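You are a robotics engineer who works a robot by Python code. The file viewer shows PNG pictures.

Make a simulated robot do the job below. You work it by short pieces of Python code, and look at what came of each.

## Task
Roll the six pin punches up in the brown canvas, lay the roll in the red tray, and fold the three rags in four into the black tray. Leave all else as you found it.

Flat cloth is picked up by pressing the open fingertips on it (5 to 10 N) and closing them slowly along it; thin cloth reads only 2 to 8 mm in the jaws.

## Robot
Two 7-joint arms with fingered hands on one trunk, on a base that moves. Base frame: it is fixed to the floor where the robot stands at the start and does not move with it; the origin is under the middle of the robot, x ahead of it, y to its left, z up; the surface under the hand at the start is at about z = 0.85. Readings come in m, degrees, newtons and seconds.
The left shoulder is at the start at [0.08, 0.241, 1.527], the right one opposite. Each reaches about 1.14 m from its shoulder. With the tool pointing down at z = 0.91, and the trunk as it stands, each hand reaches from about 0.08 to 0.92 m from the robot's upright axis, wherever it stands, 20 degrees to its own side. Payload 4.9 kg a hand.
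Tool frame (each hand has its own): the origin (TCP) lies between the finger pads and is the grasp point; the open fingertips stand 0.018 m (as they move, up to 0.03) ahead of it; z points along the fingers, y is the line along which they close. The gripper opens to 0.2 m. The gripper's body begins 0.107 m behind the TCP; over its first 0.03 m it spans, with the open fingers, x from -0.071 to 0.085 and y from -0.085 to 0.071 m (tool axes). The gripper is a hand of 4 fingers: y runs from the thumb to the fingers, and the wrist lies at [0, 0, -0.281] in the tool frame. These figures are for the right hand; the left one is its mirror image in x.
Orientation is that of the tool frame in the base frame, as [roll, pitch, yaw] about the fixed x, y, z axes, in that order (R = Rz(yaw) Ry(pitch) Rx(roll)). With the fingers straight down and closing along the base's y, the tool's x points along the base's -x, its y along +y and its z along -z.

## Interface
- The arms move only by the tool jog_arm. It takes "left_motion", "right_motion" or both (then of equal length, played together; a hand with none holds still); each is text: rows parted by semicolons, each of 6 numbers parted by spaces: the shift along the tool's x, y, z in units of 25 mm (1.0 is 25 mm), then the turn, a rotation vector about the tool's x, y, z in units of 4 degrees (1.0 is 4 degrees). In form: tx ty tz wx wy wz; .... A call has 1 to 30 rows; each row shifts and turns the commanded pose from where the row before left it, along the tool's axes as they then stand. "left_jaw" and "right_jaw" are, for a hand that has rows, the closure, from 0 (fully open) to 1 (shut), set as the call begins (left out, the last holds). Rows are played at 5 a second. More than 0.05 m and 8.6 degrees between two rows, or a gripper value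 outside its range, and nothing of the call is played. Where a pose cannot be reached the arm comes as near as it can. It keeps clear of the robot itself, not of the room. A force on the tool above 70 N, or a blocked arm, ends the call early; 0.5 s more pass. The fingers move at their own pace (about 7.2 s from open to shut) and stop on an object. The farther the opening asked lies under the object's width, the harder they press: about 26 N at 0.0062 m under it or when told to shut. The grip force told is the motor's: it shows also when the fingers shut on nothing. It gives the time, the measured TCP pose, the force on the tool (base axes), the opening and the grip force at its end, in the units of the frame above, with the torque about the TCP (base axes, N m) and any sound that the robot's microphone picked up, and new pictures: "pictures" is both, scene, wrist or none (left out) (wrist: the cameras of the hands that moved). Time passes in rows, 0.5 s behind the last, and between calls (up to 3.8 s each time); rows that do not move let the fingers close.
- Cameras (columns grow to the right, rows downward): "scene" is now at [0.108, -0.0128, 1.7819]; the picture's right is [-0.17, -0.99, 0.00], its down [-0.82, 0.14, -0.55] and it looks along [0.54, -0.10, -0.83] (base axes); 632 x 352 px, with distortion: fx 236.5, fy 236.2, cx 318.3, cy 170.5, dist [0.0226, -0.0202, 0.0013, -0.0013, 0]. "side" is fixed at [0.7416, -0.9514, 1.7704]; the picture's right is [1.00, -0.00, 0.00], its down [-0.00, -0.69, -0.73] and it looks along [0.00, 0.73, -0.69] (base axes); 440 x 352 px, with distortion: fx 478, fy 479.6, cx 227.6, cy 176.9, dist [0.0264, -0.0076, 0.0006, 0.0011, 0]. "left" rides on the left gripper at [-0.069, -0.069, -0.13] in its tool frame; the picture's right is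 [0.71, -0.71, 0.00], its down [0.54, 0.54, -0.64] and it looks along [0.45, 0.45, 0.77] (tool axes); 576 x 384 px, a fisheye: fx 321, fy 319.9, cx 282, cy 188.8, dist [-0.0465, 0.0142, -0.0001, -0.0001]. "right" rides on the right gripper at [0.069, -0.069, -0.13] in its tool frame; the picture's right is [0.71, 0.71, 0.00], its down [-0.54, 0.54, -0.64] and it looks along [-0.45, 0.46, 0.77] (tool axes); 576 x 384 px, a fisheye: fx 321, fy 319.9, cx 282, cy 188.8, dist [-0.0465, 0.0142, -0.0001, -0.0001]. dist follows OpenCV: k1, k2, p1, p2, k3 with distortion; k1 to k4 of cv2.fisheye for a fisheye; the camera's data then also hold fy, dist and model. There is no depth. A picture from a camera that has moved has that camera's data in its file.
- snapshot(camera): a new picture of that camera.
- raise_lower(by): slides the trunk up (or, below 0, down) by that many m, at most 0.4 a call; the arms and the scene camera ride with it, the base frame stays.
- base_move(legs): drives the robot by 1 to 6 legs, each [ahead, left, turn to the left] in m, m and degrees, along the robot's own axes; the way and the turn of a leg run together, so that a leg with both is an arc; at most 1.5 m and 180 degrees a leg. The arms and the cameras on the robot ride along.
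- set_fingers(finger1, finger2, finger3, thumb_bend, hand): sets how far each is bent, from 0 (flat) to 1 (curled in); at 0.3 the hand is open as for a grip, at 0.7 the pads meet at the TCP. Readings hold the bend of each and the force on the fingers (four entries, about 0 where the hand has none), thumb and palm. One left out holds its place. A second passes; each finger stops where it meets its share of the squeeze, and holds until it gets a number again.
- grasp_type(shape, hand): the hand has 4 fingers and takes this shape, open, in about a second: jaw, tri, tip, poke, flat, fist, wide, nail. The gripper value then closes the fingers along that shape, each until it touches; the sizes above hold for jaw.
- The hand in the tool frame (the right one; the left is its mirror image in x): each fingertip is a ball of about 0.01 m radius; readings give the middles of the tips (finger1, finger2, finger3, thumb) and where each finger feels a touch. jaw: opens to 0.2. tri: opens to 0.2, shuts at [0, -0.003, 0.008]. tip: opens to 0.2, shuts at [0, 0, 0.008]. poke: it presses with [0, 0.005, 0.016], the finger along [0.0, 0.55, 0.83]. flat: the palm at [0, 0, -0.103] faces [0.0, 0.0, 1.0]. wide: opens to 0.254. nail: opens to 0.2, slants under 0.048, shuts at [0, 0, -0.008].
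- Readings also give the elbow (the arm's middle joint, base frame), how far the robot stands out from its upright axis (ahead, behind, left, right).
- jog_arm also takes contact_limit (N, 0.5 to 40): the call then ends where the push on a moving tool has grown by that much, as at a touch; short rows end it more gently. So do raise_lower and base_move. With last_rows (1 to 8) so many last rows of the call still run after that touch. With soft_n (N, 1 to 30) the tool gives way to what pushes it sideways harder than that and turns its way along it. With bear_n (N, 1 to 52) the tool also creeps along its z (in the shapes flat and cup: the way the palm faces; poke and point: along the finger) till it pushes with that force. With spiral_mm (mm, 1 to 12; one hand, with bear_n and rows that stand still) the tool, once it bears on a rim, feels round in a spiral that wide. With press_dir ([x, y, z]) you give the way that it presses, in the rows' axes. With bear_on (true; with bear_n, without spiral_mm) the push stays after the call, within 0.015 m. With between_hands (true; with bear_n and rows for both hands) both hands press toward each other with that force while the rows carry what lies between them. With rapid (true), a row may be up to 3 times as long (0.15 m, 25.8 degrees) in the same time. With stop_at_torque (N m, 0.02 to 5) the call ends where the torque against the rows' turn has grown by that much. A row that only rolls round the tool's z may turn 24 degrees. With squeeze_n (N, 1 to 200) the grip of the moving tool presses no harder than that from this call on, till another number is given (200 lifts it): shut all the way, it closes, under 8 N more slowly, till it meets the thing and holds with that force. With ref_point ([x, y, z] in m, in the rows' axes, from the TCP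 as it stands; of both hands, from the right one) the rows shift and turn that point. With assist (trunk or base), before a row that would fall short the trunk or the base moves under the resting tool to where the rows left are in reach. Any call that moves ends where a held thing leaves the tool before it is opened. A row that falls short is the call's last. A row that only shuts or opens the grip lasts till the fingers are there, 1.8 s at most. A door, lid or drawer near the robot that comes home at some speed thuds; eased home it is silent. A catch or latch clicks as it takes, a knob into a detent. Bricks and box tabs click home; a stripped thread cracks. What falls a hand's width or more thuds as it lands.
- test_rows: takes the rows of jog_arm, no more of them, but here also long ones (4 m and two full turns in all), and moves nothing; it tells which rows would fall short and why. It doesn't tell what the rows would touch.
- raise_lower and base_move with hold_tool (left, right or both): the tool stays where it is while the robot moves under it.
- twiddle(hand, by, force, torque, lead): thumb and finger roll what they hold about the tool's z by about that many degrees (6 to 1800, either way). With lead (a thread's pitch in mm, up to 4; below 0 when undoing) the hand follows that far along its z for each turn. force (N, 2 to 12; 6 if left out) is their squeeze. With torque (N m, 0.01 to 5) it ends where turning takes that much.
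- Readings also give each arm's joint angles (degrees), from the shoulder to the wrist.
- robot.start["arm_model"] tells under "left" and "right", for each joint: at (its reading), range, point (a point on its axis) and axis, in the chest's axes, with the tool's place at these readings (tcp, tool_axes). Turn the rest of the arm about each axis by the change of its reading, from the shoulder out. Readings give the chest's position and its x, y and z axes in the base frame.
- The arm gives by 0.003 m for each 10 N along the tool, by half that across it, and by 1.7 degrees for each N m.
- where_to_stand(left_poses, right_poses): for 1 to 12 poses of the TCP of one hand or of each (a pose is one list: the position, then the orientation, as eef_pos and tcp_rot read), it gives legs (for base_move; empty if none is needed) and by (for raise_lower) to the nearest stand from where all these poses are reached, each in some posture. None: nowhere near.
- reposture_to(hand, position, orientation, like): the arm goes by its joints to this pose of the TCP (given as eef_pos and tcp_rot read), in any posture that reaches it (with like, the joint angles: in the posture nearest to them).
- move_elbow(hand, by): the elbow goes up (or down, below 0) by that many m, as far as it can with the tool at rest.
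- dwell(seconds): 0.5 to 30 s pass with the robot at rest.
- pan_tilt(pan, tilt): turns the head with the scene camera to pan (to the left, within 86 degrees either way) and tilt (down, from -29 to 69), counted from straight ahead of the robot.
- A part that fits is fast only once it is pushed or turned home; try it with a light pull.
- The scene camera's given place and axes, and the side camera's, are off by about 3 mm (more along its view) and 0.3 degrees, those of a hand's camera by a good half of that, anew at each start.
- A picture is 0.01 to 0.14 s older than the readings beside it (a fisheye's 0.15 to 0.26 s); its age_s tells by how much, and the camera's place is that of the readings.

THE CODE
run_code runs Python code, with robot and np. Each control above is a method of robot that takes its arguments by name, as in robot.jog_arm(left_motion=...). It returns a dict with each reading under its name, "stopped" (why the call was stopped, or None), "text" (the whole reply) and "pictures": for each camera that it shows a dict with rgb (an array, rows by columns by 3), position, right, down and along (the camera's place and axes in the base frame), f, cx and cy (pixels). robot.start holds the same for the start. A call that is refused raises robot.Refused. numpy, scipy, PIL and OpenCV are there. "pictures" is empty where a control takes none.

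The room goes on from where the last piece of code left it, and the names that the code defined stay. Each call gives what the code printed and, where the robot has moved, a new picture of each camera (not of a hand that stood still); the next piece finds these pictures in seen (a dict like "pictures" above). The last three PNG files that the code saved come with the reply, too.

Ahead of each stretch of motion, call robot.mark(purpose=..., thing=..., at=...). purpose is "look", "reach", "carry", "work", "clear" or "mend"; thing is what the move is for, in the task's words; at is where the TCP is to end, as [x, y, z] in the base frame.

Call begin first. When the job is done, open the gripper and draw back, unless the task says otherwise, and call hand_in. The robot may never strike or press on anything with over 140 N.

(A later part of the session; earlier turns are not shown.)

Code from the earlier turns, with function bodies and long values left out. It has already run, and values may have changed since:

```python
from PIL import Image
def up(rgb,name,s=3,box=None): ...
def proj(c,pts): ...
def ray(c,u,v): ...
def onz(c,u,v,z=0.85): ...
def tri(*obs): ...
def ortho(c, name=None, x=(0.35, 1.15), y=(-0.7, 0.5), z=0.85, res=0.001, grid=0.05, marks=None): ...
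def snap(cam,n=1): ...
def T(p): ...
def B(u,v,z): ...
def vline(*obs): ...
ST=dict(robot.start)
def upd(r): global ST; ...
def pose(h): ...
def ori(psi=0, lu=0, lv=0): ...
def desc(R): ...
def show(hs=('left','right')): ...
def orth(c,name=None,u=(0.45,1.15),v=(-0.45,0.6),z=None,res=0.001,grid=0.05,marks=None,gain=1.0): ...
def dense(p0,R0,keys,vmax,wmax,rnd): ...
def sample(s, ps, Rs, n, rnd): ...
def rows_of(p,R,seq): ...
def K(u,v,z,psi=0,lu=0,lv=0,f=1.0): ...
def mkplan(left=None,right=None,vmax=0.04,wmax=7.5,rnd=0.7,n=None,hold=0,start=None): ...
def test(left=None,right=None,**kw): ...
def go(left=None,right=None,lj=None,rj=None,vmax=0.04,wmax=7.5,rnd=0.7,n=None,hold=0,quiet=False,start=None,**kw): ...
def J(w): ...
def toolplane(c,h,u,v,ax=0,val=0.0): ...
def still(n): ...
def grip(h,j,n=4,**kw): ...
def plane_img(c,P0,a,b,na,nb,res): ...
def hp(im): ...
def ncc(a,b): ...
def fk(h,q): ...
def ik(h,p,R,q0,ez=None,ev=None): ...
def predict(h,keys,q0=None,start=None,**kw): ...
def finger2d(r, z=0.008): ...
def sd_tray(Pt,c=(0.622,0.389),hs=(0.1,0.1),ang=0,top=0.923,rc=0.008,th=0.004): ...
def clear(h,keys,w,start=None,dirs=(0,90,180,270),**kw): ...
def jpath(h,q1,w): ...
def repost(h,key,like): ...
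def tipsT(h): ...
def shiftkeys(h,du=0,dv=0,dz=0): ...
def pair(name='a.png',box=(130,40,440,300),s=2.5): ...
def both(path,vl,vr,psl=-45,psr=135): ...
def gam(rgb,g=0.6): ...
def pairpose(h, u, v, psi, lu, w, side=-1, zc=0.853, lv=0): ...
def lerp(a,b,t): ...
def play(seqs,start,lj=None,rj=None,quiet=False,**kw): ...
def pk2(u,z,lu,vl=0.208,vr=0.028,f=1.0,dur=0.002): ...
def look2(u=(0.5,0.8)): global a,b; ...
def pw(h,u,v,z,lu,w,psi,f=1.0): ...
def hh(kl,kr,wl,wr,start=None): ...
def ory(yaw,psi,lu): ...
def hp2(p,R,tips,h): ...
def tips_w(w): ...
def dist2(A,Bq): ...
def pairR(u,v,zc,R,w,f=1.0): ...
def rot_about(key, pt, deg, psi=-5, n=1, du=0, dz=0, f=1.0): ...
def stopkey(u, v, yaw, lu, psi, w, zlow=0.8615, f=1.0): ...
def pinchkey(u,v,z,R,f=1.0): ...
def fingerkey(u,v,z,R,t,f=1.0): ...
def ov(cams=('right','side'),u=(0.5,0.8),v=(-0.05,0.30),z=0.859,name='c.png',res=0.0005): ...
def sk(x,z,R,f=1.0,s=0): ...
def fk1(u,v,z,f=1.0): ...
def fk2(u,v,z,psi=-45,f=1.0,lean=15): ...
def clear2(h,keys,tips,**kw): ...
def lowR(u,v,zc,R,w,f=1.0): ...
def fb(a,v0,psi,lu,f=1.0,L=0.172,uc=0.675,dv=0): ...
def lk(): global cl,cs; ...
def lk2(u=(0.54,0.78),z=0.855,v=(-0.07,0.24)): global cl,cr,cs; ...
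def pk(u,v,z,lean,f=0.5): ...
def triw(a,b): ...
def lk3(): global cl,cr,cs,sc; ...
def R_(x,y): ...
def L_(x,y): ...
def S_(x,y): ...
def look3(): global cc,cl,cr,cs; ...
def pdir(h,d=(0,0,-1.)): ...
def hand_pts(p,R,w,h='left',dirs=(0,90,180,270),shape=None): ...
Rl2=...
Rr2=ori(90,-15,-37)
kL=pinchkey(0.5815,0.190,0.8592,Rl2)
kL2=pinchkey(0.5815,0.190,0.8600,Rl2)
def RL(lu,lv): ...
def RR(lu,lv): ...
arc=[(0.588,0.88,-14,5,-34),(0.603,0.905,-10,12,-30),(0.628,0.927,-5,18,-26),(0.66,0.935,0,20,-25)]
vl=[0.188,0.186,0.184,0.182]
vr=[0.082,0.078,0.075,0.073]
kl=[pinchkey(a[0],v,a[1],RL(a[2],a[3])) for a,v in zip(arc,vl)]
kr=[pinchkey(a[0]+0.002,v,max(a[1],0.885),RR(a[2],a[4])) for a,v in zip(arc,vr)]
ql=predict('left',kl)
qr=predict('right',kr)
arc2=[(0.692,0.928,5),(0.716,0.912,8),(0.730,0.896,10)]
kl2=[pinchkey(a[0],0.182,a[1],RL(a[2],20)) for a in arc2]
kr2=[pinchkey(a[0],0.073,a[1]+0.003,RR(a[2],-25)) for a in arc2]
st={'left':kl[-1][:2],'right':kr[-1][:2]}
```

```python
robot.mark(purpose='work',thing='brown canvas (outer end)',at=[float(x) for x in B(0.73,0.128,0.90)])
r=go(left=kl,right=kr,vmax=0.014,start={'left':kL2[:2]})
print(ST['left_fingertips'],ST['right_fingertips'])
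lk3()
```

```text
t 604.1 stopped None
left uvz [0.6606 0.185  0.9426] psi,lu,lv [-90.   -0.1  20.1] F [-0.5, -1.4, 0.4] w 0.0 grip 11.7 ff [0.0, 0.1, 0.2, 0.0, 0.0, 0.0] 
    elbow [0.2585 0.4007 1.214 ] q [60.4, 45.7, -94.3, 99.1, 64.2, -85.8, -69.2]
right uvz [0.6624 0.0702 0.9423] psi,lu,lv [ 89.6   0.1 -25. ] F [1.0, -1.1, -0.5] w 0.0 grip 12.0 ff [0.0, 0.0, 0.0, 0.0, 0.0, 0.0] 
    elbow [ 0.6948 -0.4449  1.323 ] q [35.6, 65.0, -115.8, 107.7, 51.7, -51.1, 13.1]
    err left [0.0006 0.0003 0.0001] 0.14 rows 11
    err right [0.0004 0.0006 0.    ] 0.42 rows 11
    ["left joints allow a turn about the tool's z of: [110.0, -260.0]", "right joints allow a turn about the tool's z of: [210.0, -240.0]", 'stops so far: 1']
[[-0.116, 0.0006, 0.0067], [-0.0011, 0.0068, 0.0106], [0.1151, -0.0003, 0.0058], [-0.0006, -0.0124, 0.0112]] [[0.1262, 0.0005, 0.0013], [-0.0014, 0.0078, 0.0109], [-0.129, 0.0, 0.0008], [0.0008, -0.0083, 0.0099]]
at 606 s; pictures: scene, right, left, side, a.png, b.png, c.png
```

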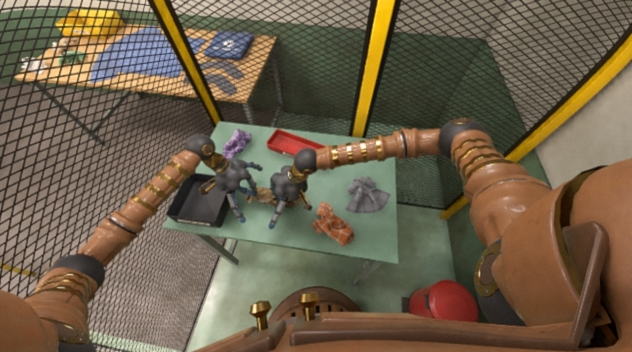

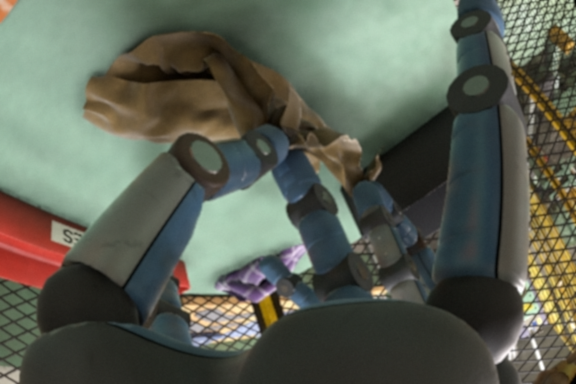

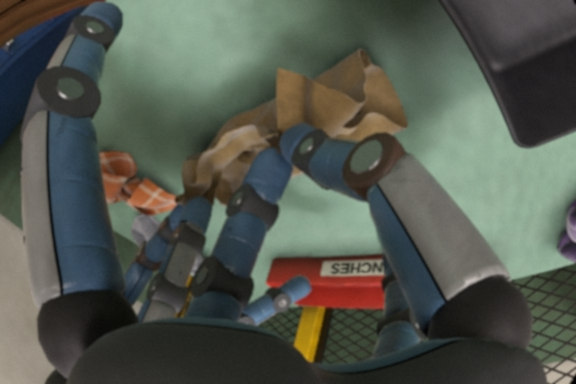

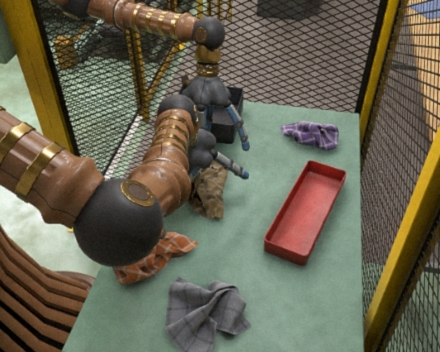

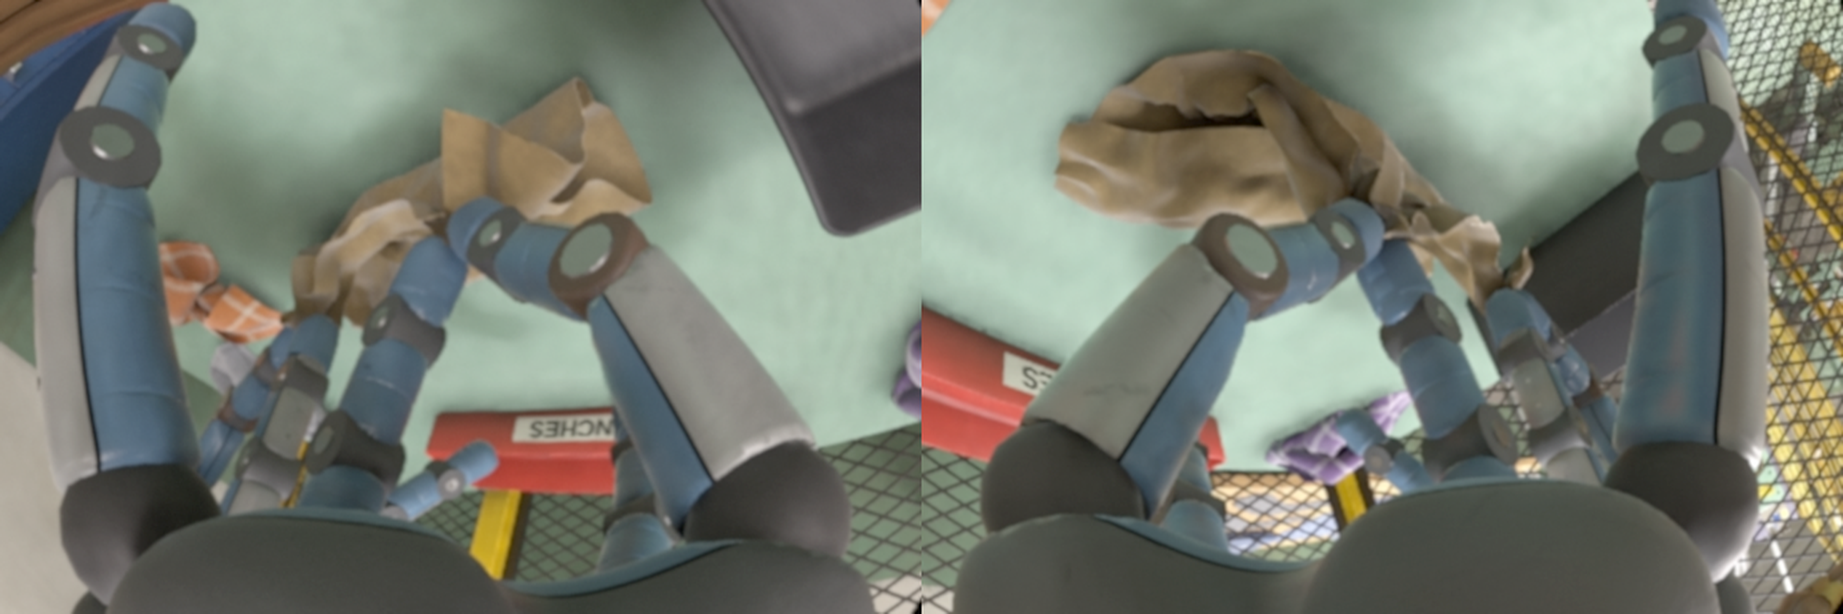

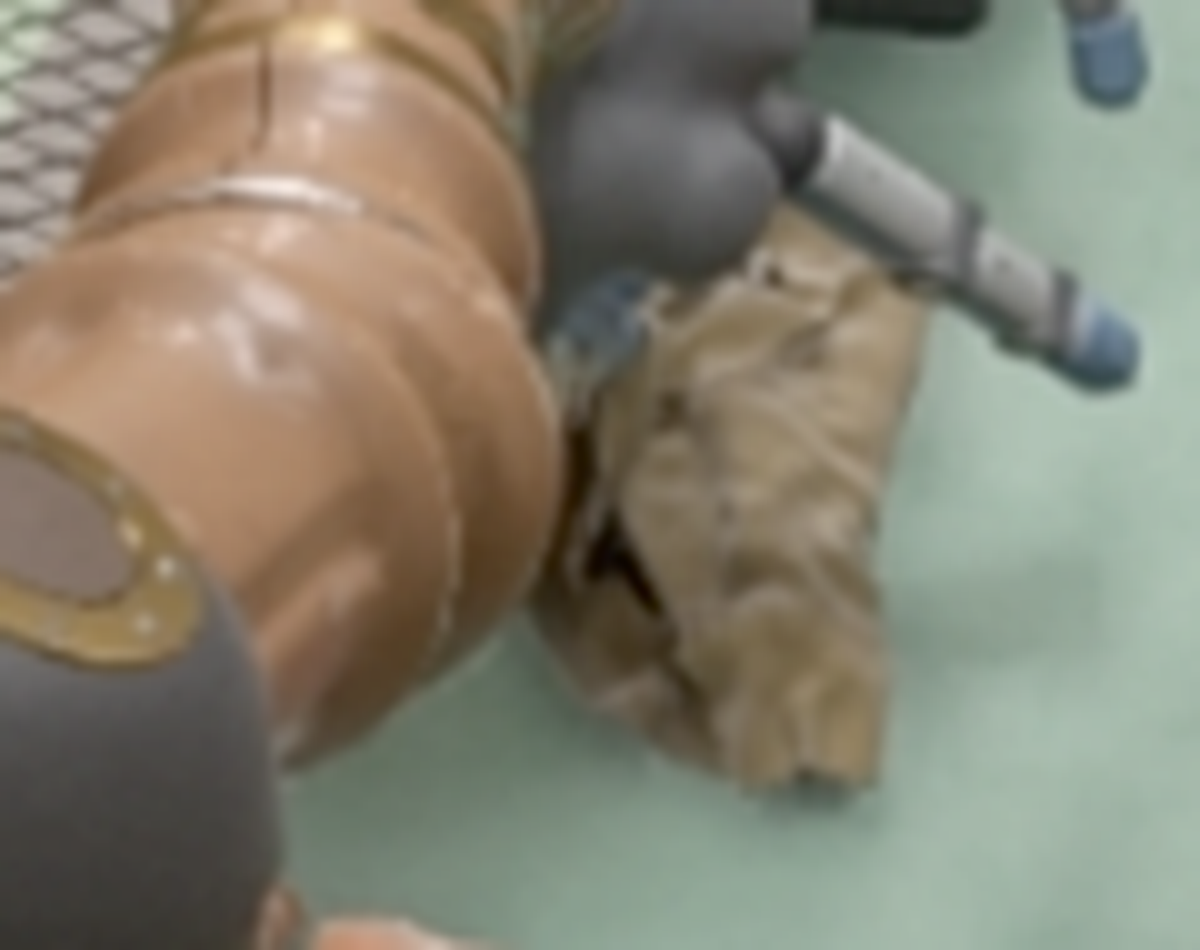

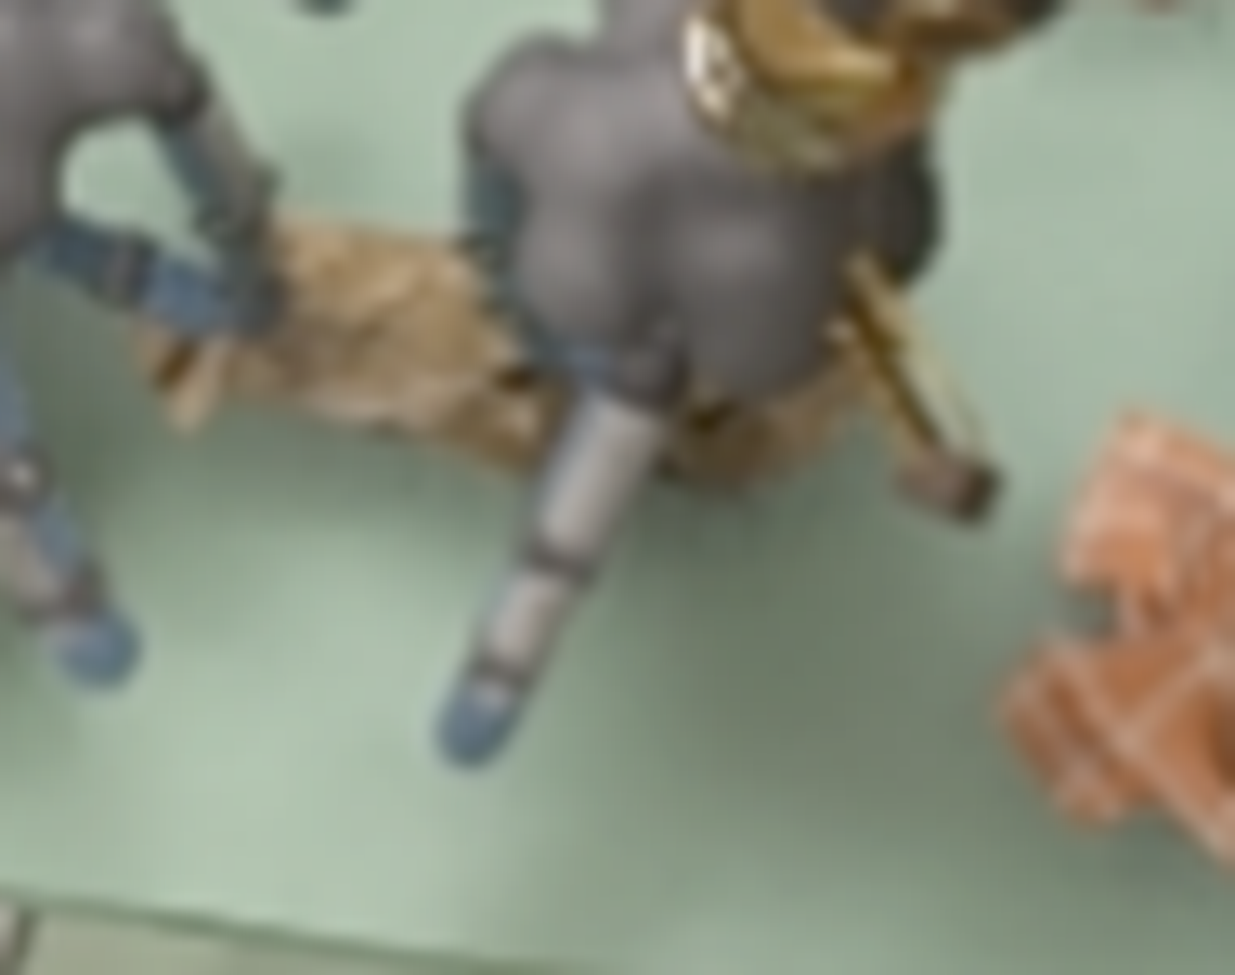

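```python
arc2=[(0.692,0.928,5),(0.714,0.913,8),(0.724,0.902,10)]
kl2=[pinchkey(a[0],0.183,a[1],RL(a[2],20)) for a in arc2];kr2=[pinchkey(a[0],v,a[1]+0.003,RR(a[2],-25)) for a,v in zip(arc2,(0.070,0.068,0.066))]
r=go(left=kl2,right=kr2,vmax=0.012)
lk3()
```

```text
t 608.2 stopped None
left uvz [0.7247 0.1852 0.9091] psi,lu,lv [-89.9  10.1  20. ] F [0.8, -1.6, 0.7] w 0.0 grip 11.1 ff [0.1, 0.1, 0.0, 0.1, 0.0, 0.1] 
    elbow [0.369  0.3689 1.243 ] q [40.6, 49.7, -85.5, 75.3, 71.9, -87.7, -74.4]
right uvz [0.7253 0.0616 0.9124] psi,lu,lv [ 90.2   9.8 -25. ] F [-0.4, 1.4, 0.6] w 0.0 grip 11.9 ff [0.0, 0.0, 0.1, 0.0, 0.0, 0.1] 
    elbow [ 0.6999 -0.4339  1.33  ] q [33.9, 65.7, -113.6, 91.2, 79.0, -45.5, -13.5]
    err left [-0.0007 -0.0006 -0.0003] 0.12 rows 8
    err right [-0.0001 -0.0011  0.0003] 0.31 rows 8
    ["left joints allow a turn about the tool's z of: [90.0, -260.0]", "right joints allow a turn about the tool's z of: [210.0, -160.0]", 'stops so far: 1']
at 608 s; pictures: scene, right, left, side, a.png, b.png, c.png
```

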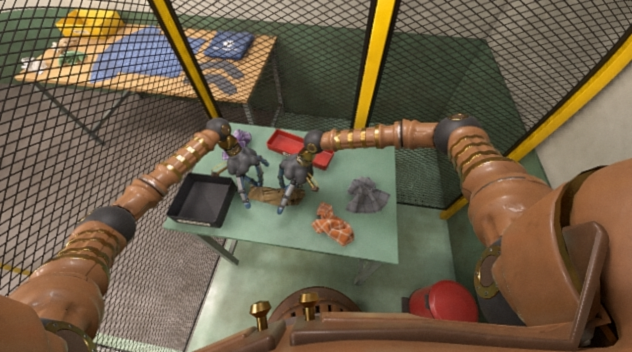

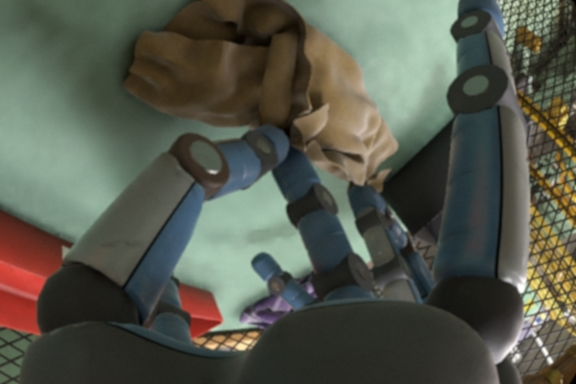

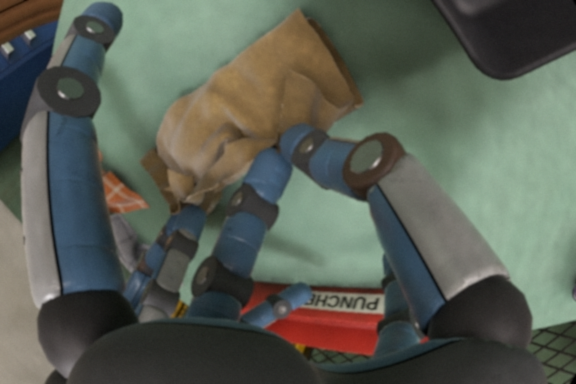

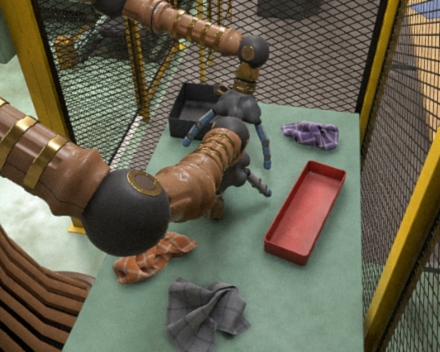

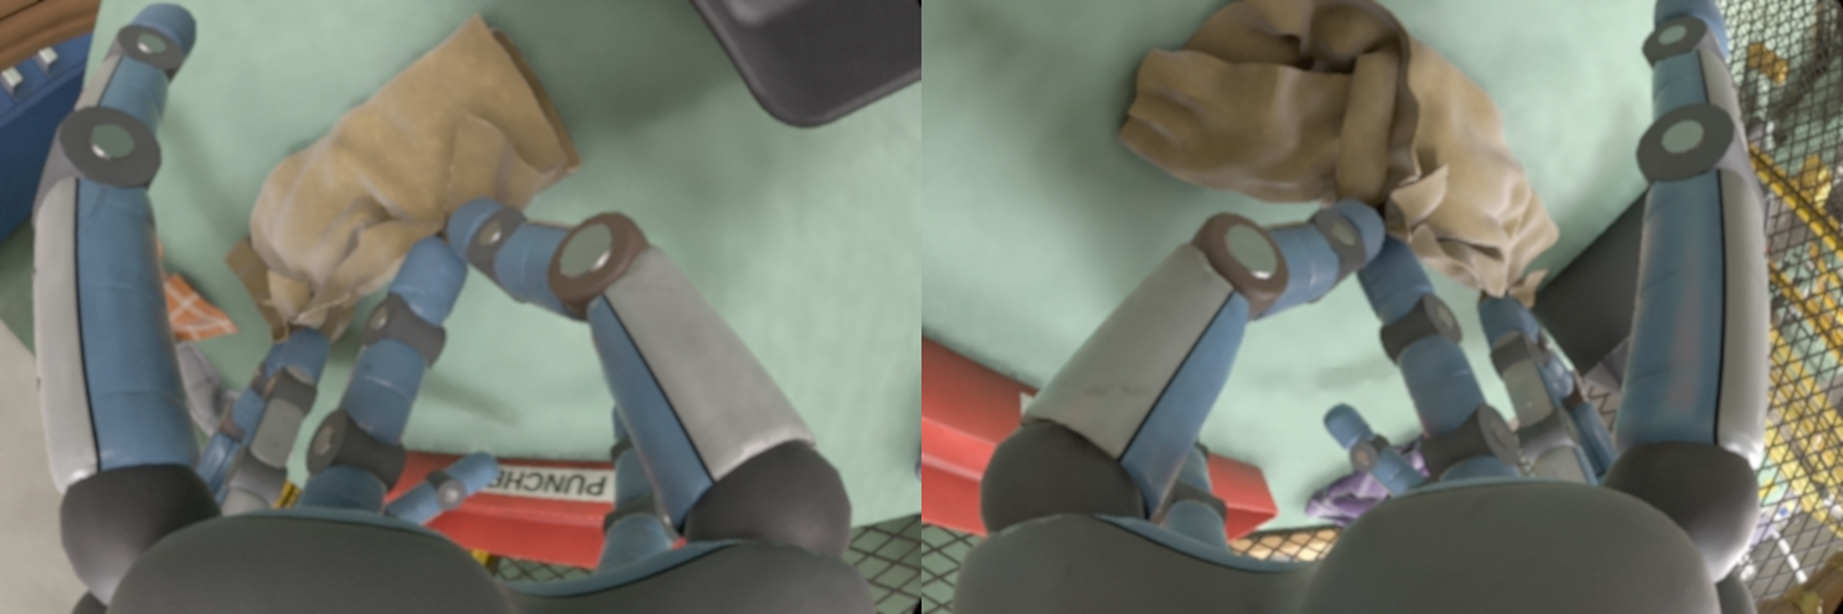

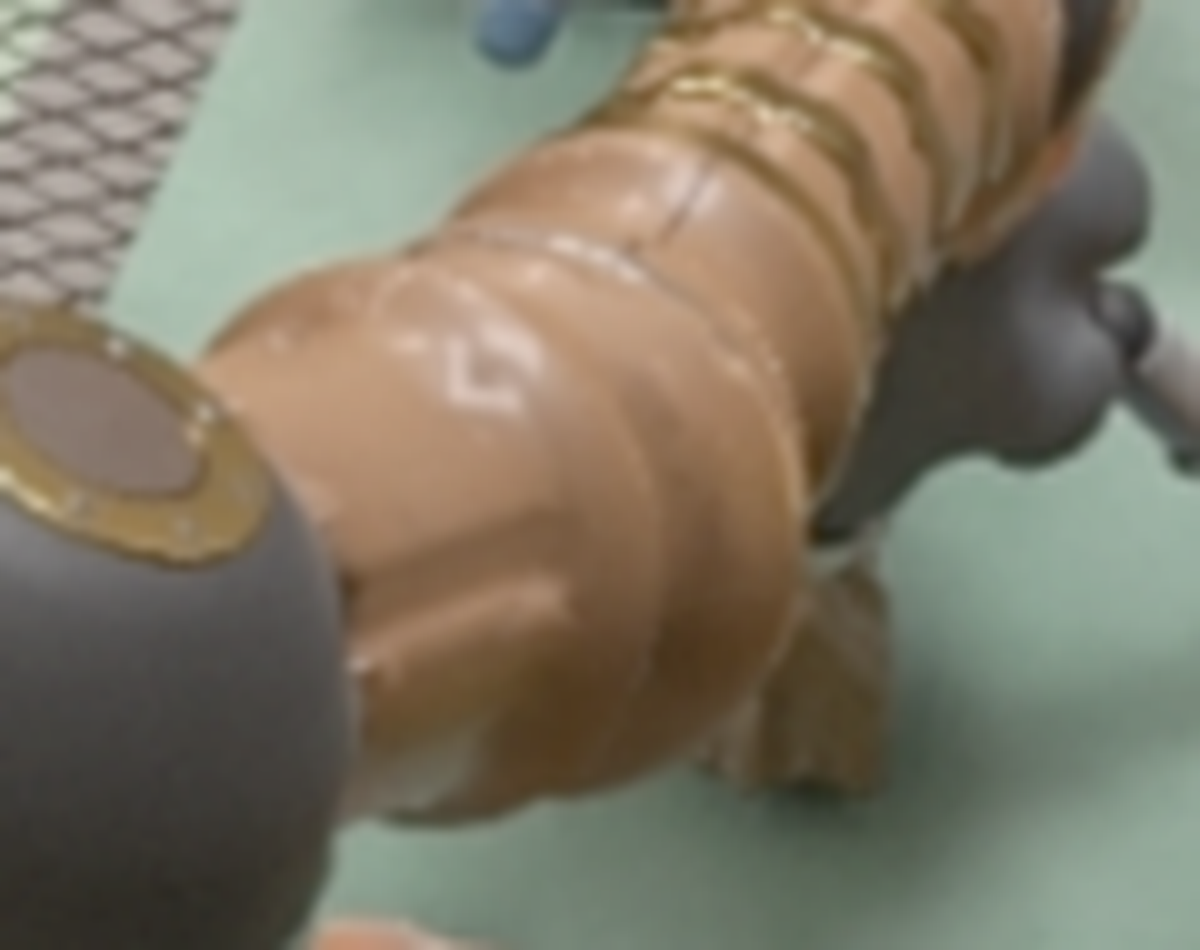

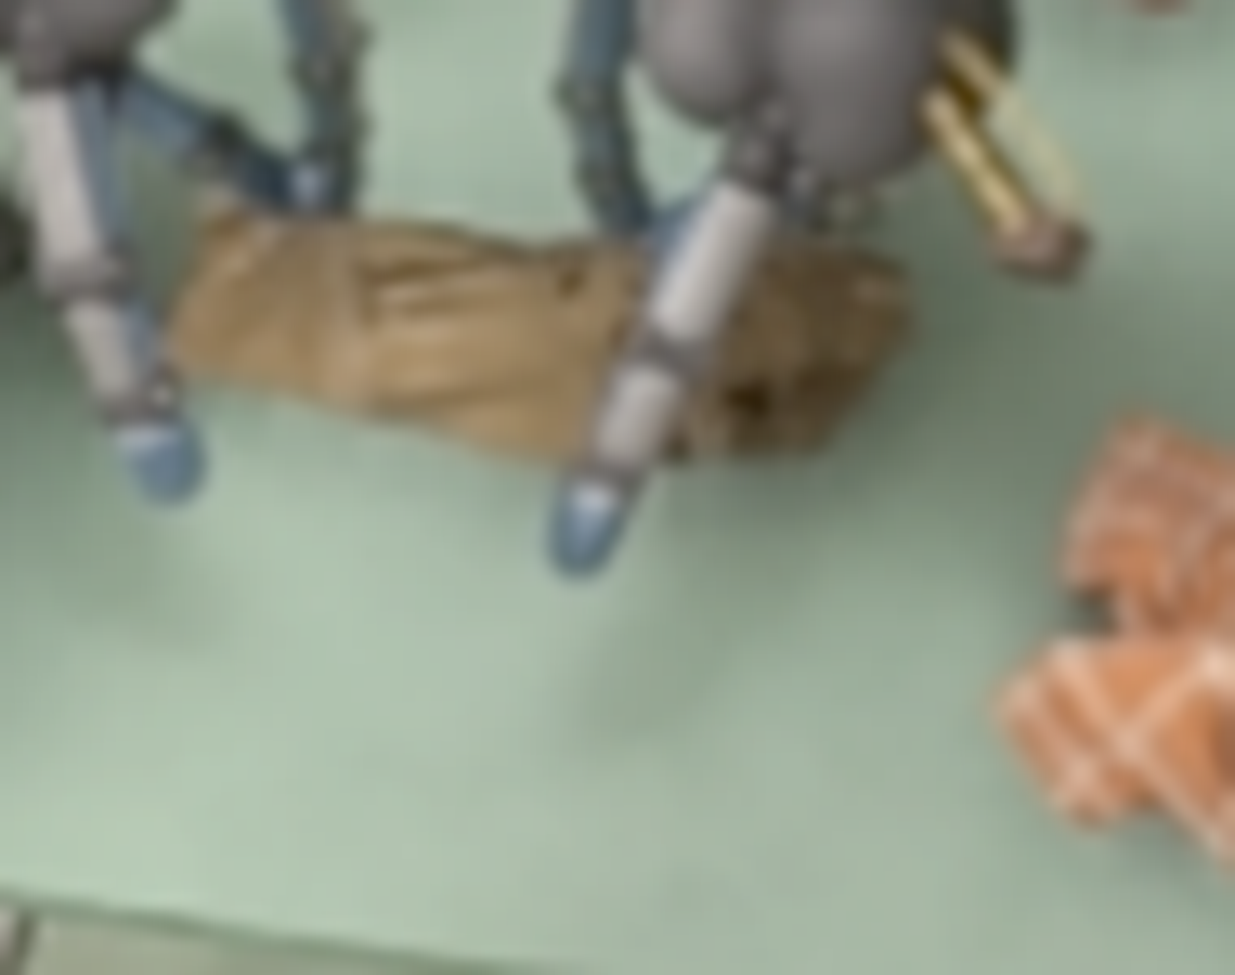

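```python
cl=snap('left',4);cr=snap('right',4);sc=snap('scene',16)
Image.fromarray(np.hstack([orth(c,None,u=(0.6,0.8),v=(-0.04,0.28),z=0.865,res=0.0005,gain=1.4,grid=0.02,marks=tipsT('left')+tipsT('right')) for c in (cl,cr,sc)])).save('c.png')
up(gam(cr['rgb'],0.6),'a.png',4.5,(110,0,410,220))
up(gam(cl['rgb'],0.6),'b.png',4.5,(120,0,400,240))
print(T(np.array(cr['position'])),T(np.array(cl['position'])))
```

```text
[ 0.6772 -0.0573  1.0099] [0.6764 0.2962 1.0173]
at 608 s; pictures: c.png, a.png, b.png
```

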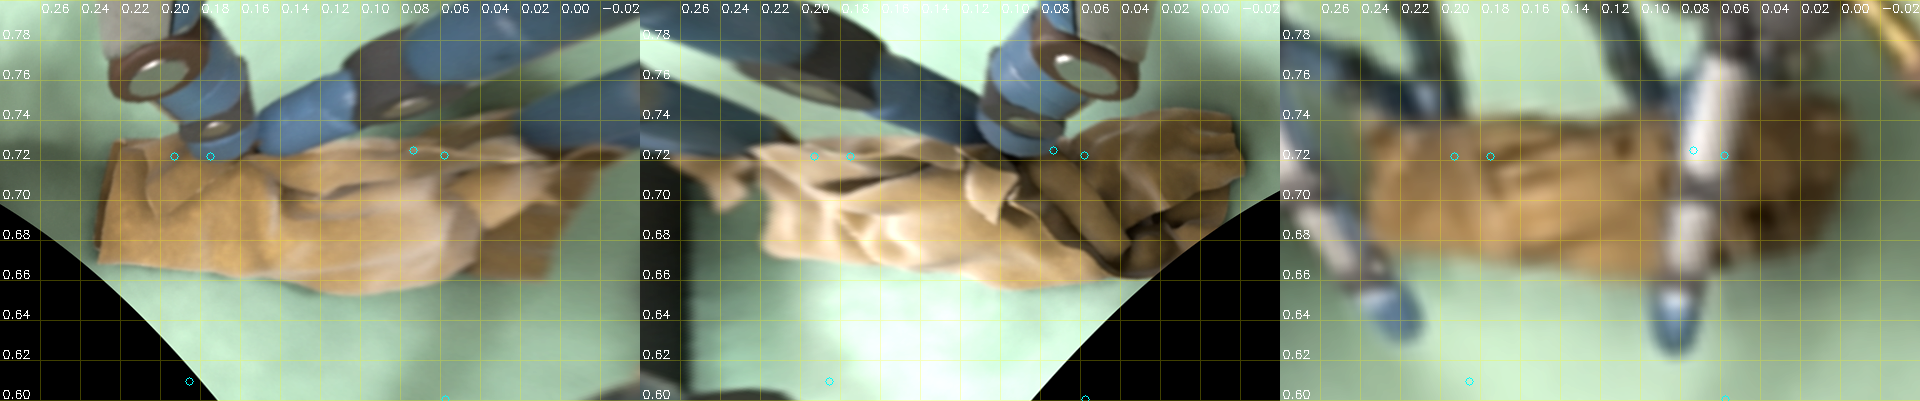

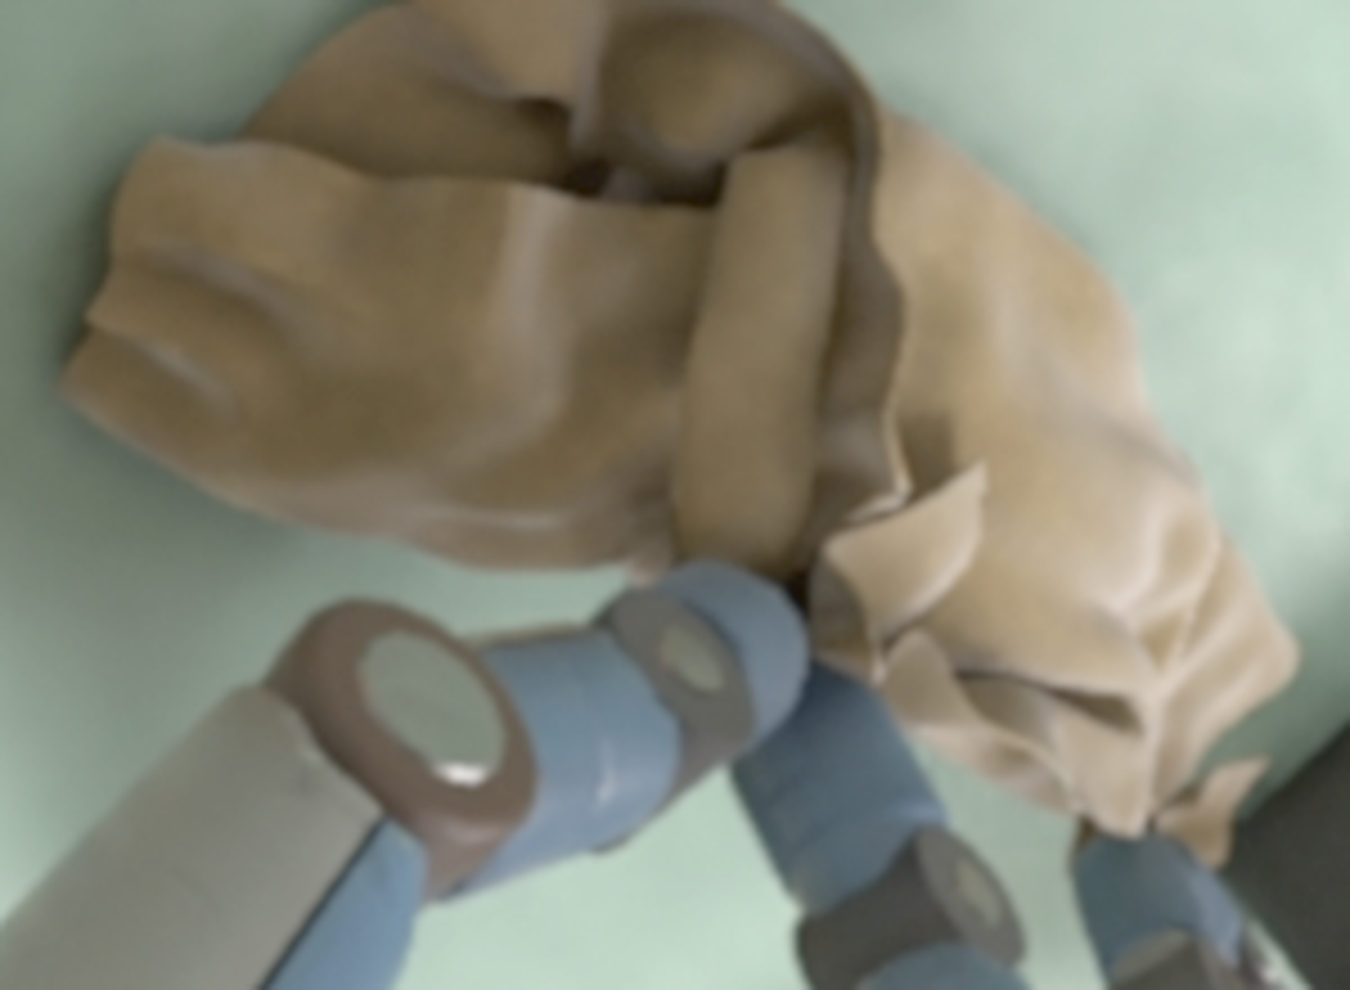

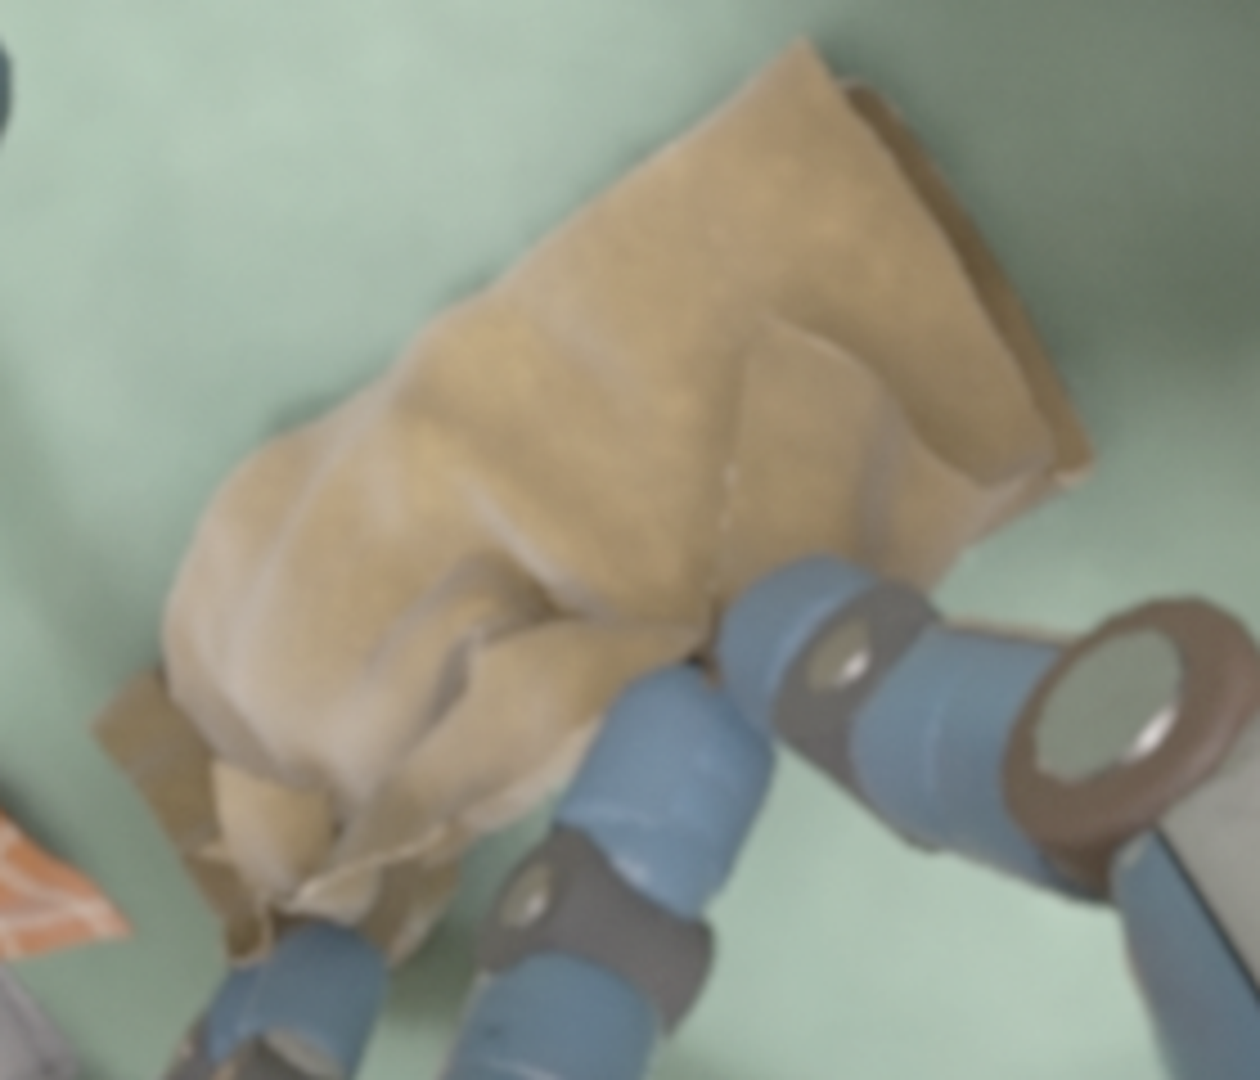

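```python
kl3=[pinchkey(0.730,0.174,0.892,RL(6,20)),pinchkey(0.738,0.168,0.878,RL(3,20))]
kr3=[pinchkey(0.729,0.054,0.902,RR(7,-25)),pinchkey(0.737,0.046,0.895,RR(5,-25))]
hh(kl3,kr3,0,0);clear('left',kl3,0);clear('right',kr3,0)
r=go(left=kl3,right=kr3,vmax=0.008)
print(tipsT('left'),tipsT('right'))
lk3()
```

```text
hand-hand mm [27. 31. 33.]
left clearance mm black,red,table,lfence,bfence [ 28.4  37.5  13.1 249.3 234.6] at rows [0 2 2 0 2]
right clearance mm black,red,table,lfence,bfence [194.    4.6  29.3 462.2 235.3] at rows [0 2 2 0 2]
t 609.8 stopped None
left uvz [0.7388 0.1716 0.8854] psi,lu,lv [-90.2   3.1  19.9] F [-0.6, -0.8, 2.1] w 0.0 grip 11.5 ff [0.0, 0.1, 0.0, 0.1, 0.0, 0.1] 
    elbow [0.352  0.3618 1.224 ] q [42.5, 46.8, -86.6, 77.5, 66.9, -81.0, -74.8]
right uvz [0.7378 0.0422 0.9019] psi,lu,lv [ 89.9   5.3 -24.8] F [0.4, -0.5, -0.3] w 0.0 grip 12.0 ff [0.0, 0.0, 0.0, 0.1, 0.0, 0.0] 
    elbow [ 0.6994 -0.4482  1.334 ] q [35.8, 66.6, -116.3, 93.4, 72.2, -43.2, -8.7]
    err left [ 0.0004  0.0008 -0.0001] 0.23 rows 6
    err right [ 0.0002 -0.0004 -0.0003] 0.4 rows 6
    ["left joints allow a turn about the tool's z of: [100.0, -260.0]", "right joints allow a turn about the tool's z of: [210.0, -170.0]", 'stops so far: 1']
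[array([0.6226, 0.1701, 0.8854]), array([0.7372, 0.1616, 0.8778]), array([0.8535, 0.1685, 0.8738]), array([0.7376, 0.1794, 0.8707])] [array([0.6121, 0.041 , 0.9124]), array([0.7384, 0.0539, 0.8952]), array([0.8662, 0.0448, 0.8895]), array([0.736 , 0.0388, 0.8895])]
at 610 s; pictures: scene, right, left, side, a.png, b.png, c.png
```

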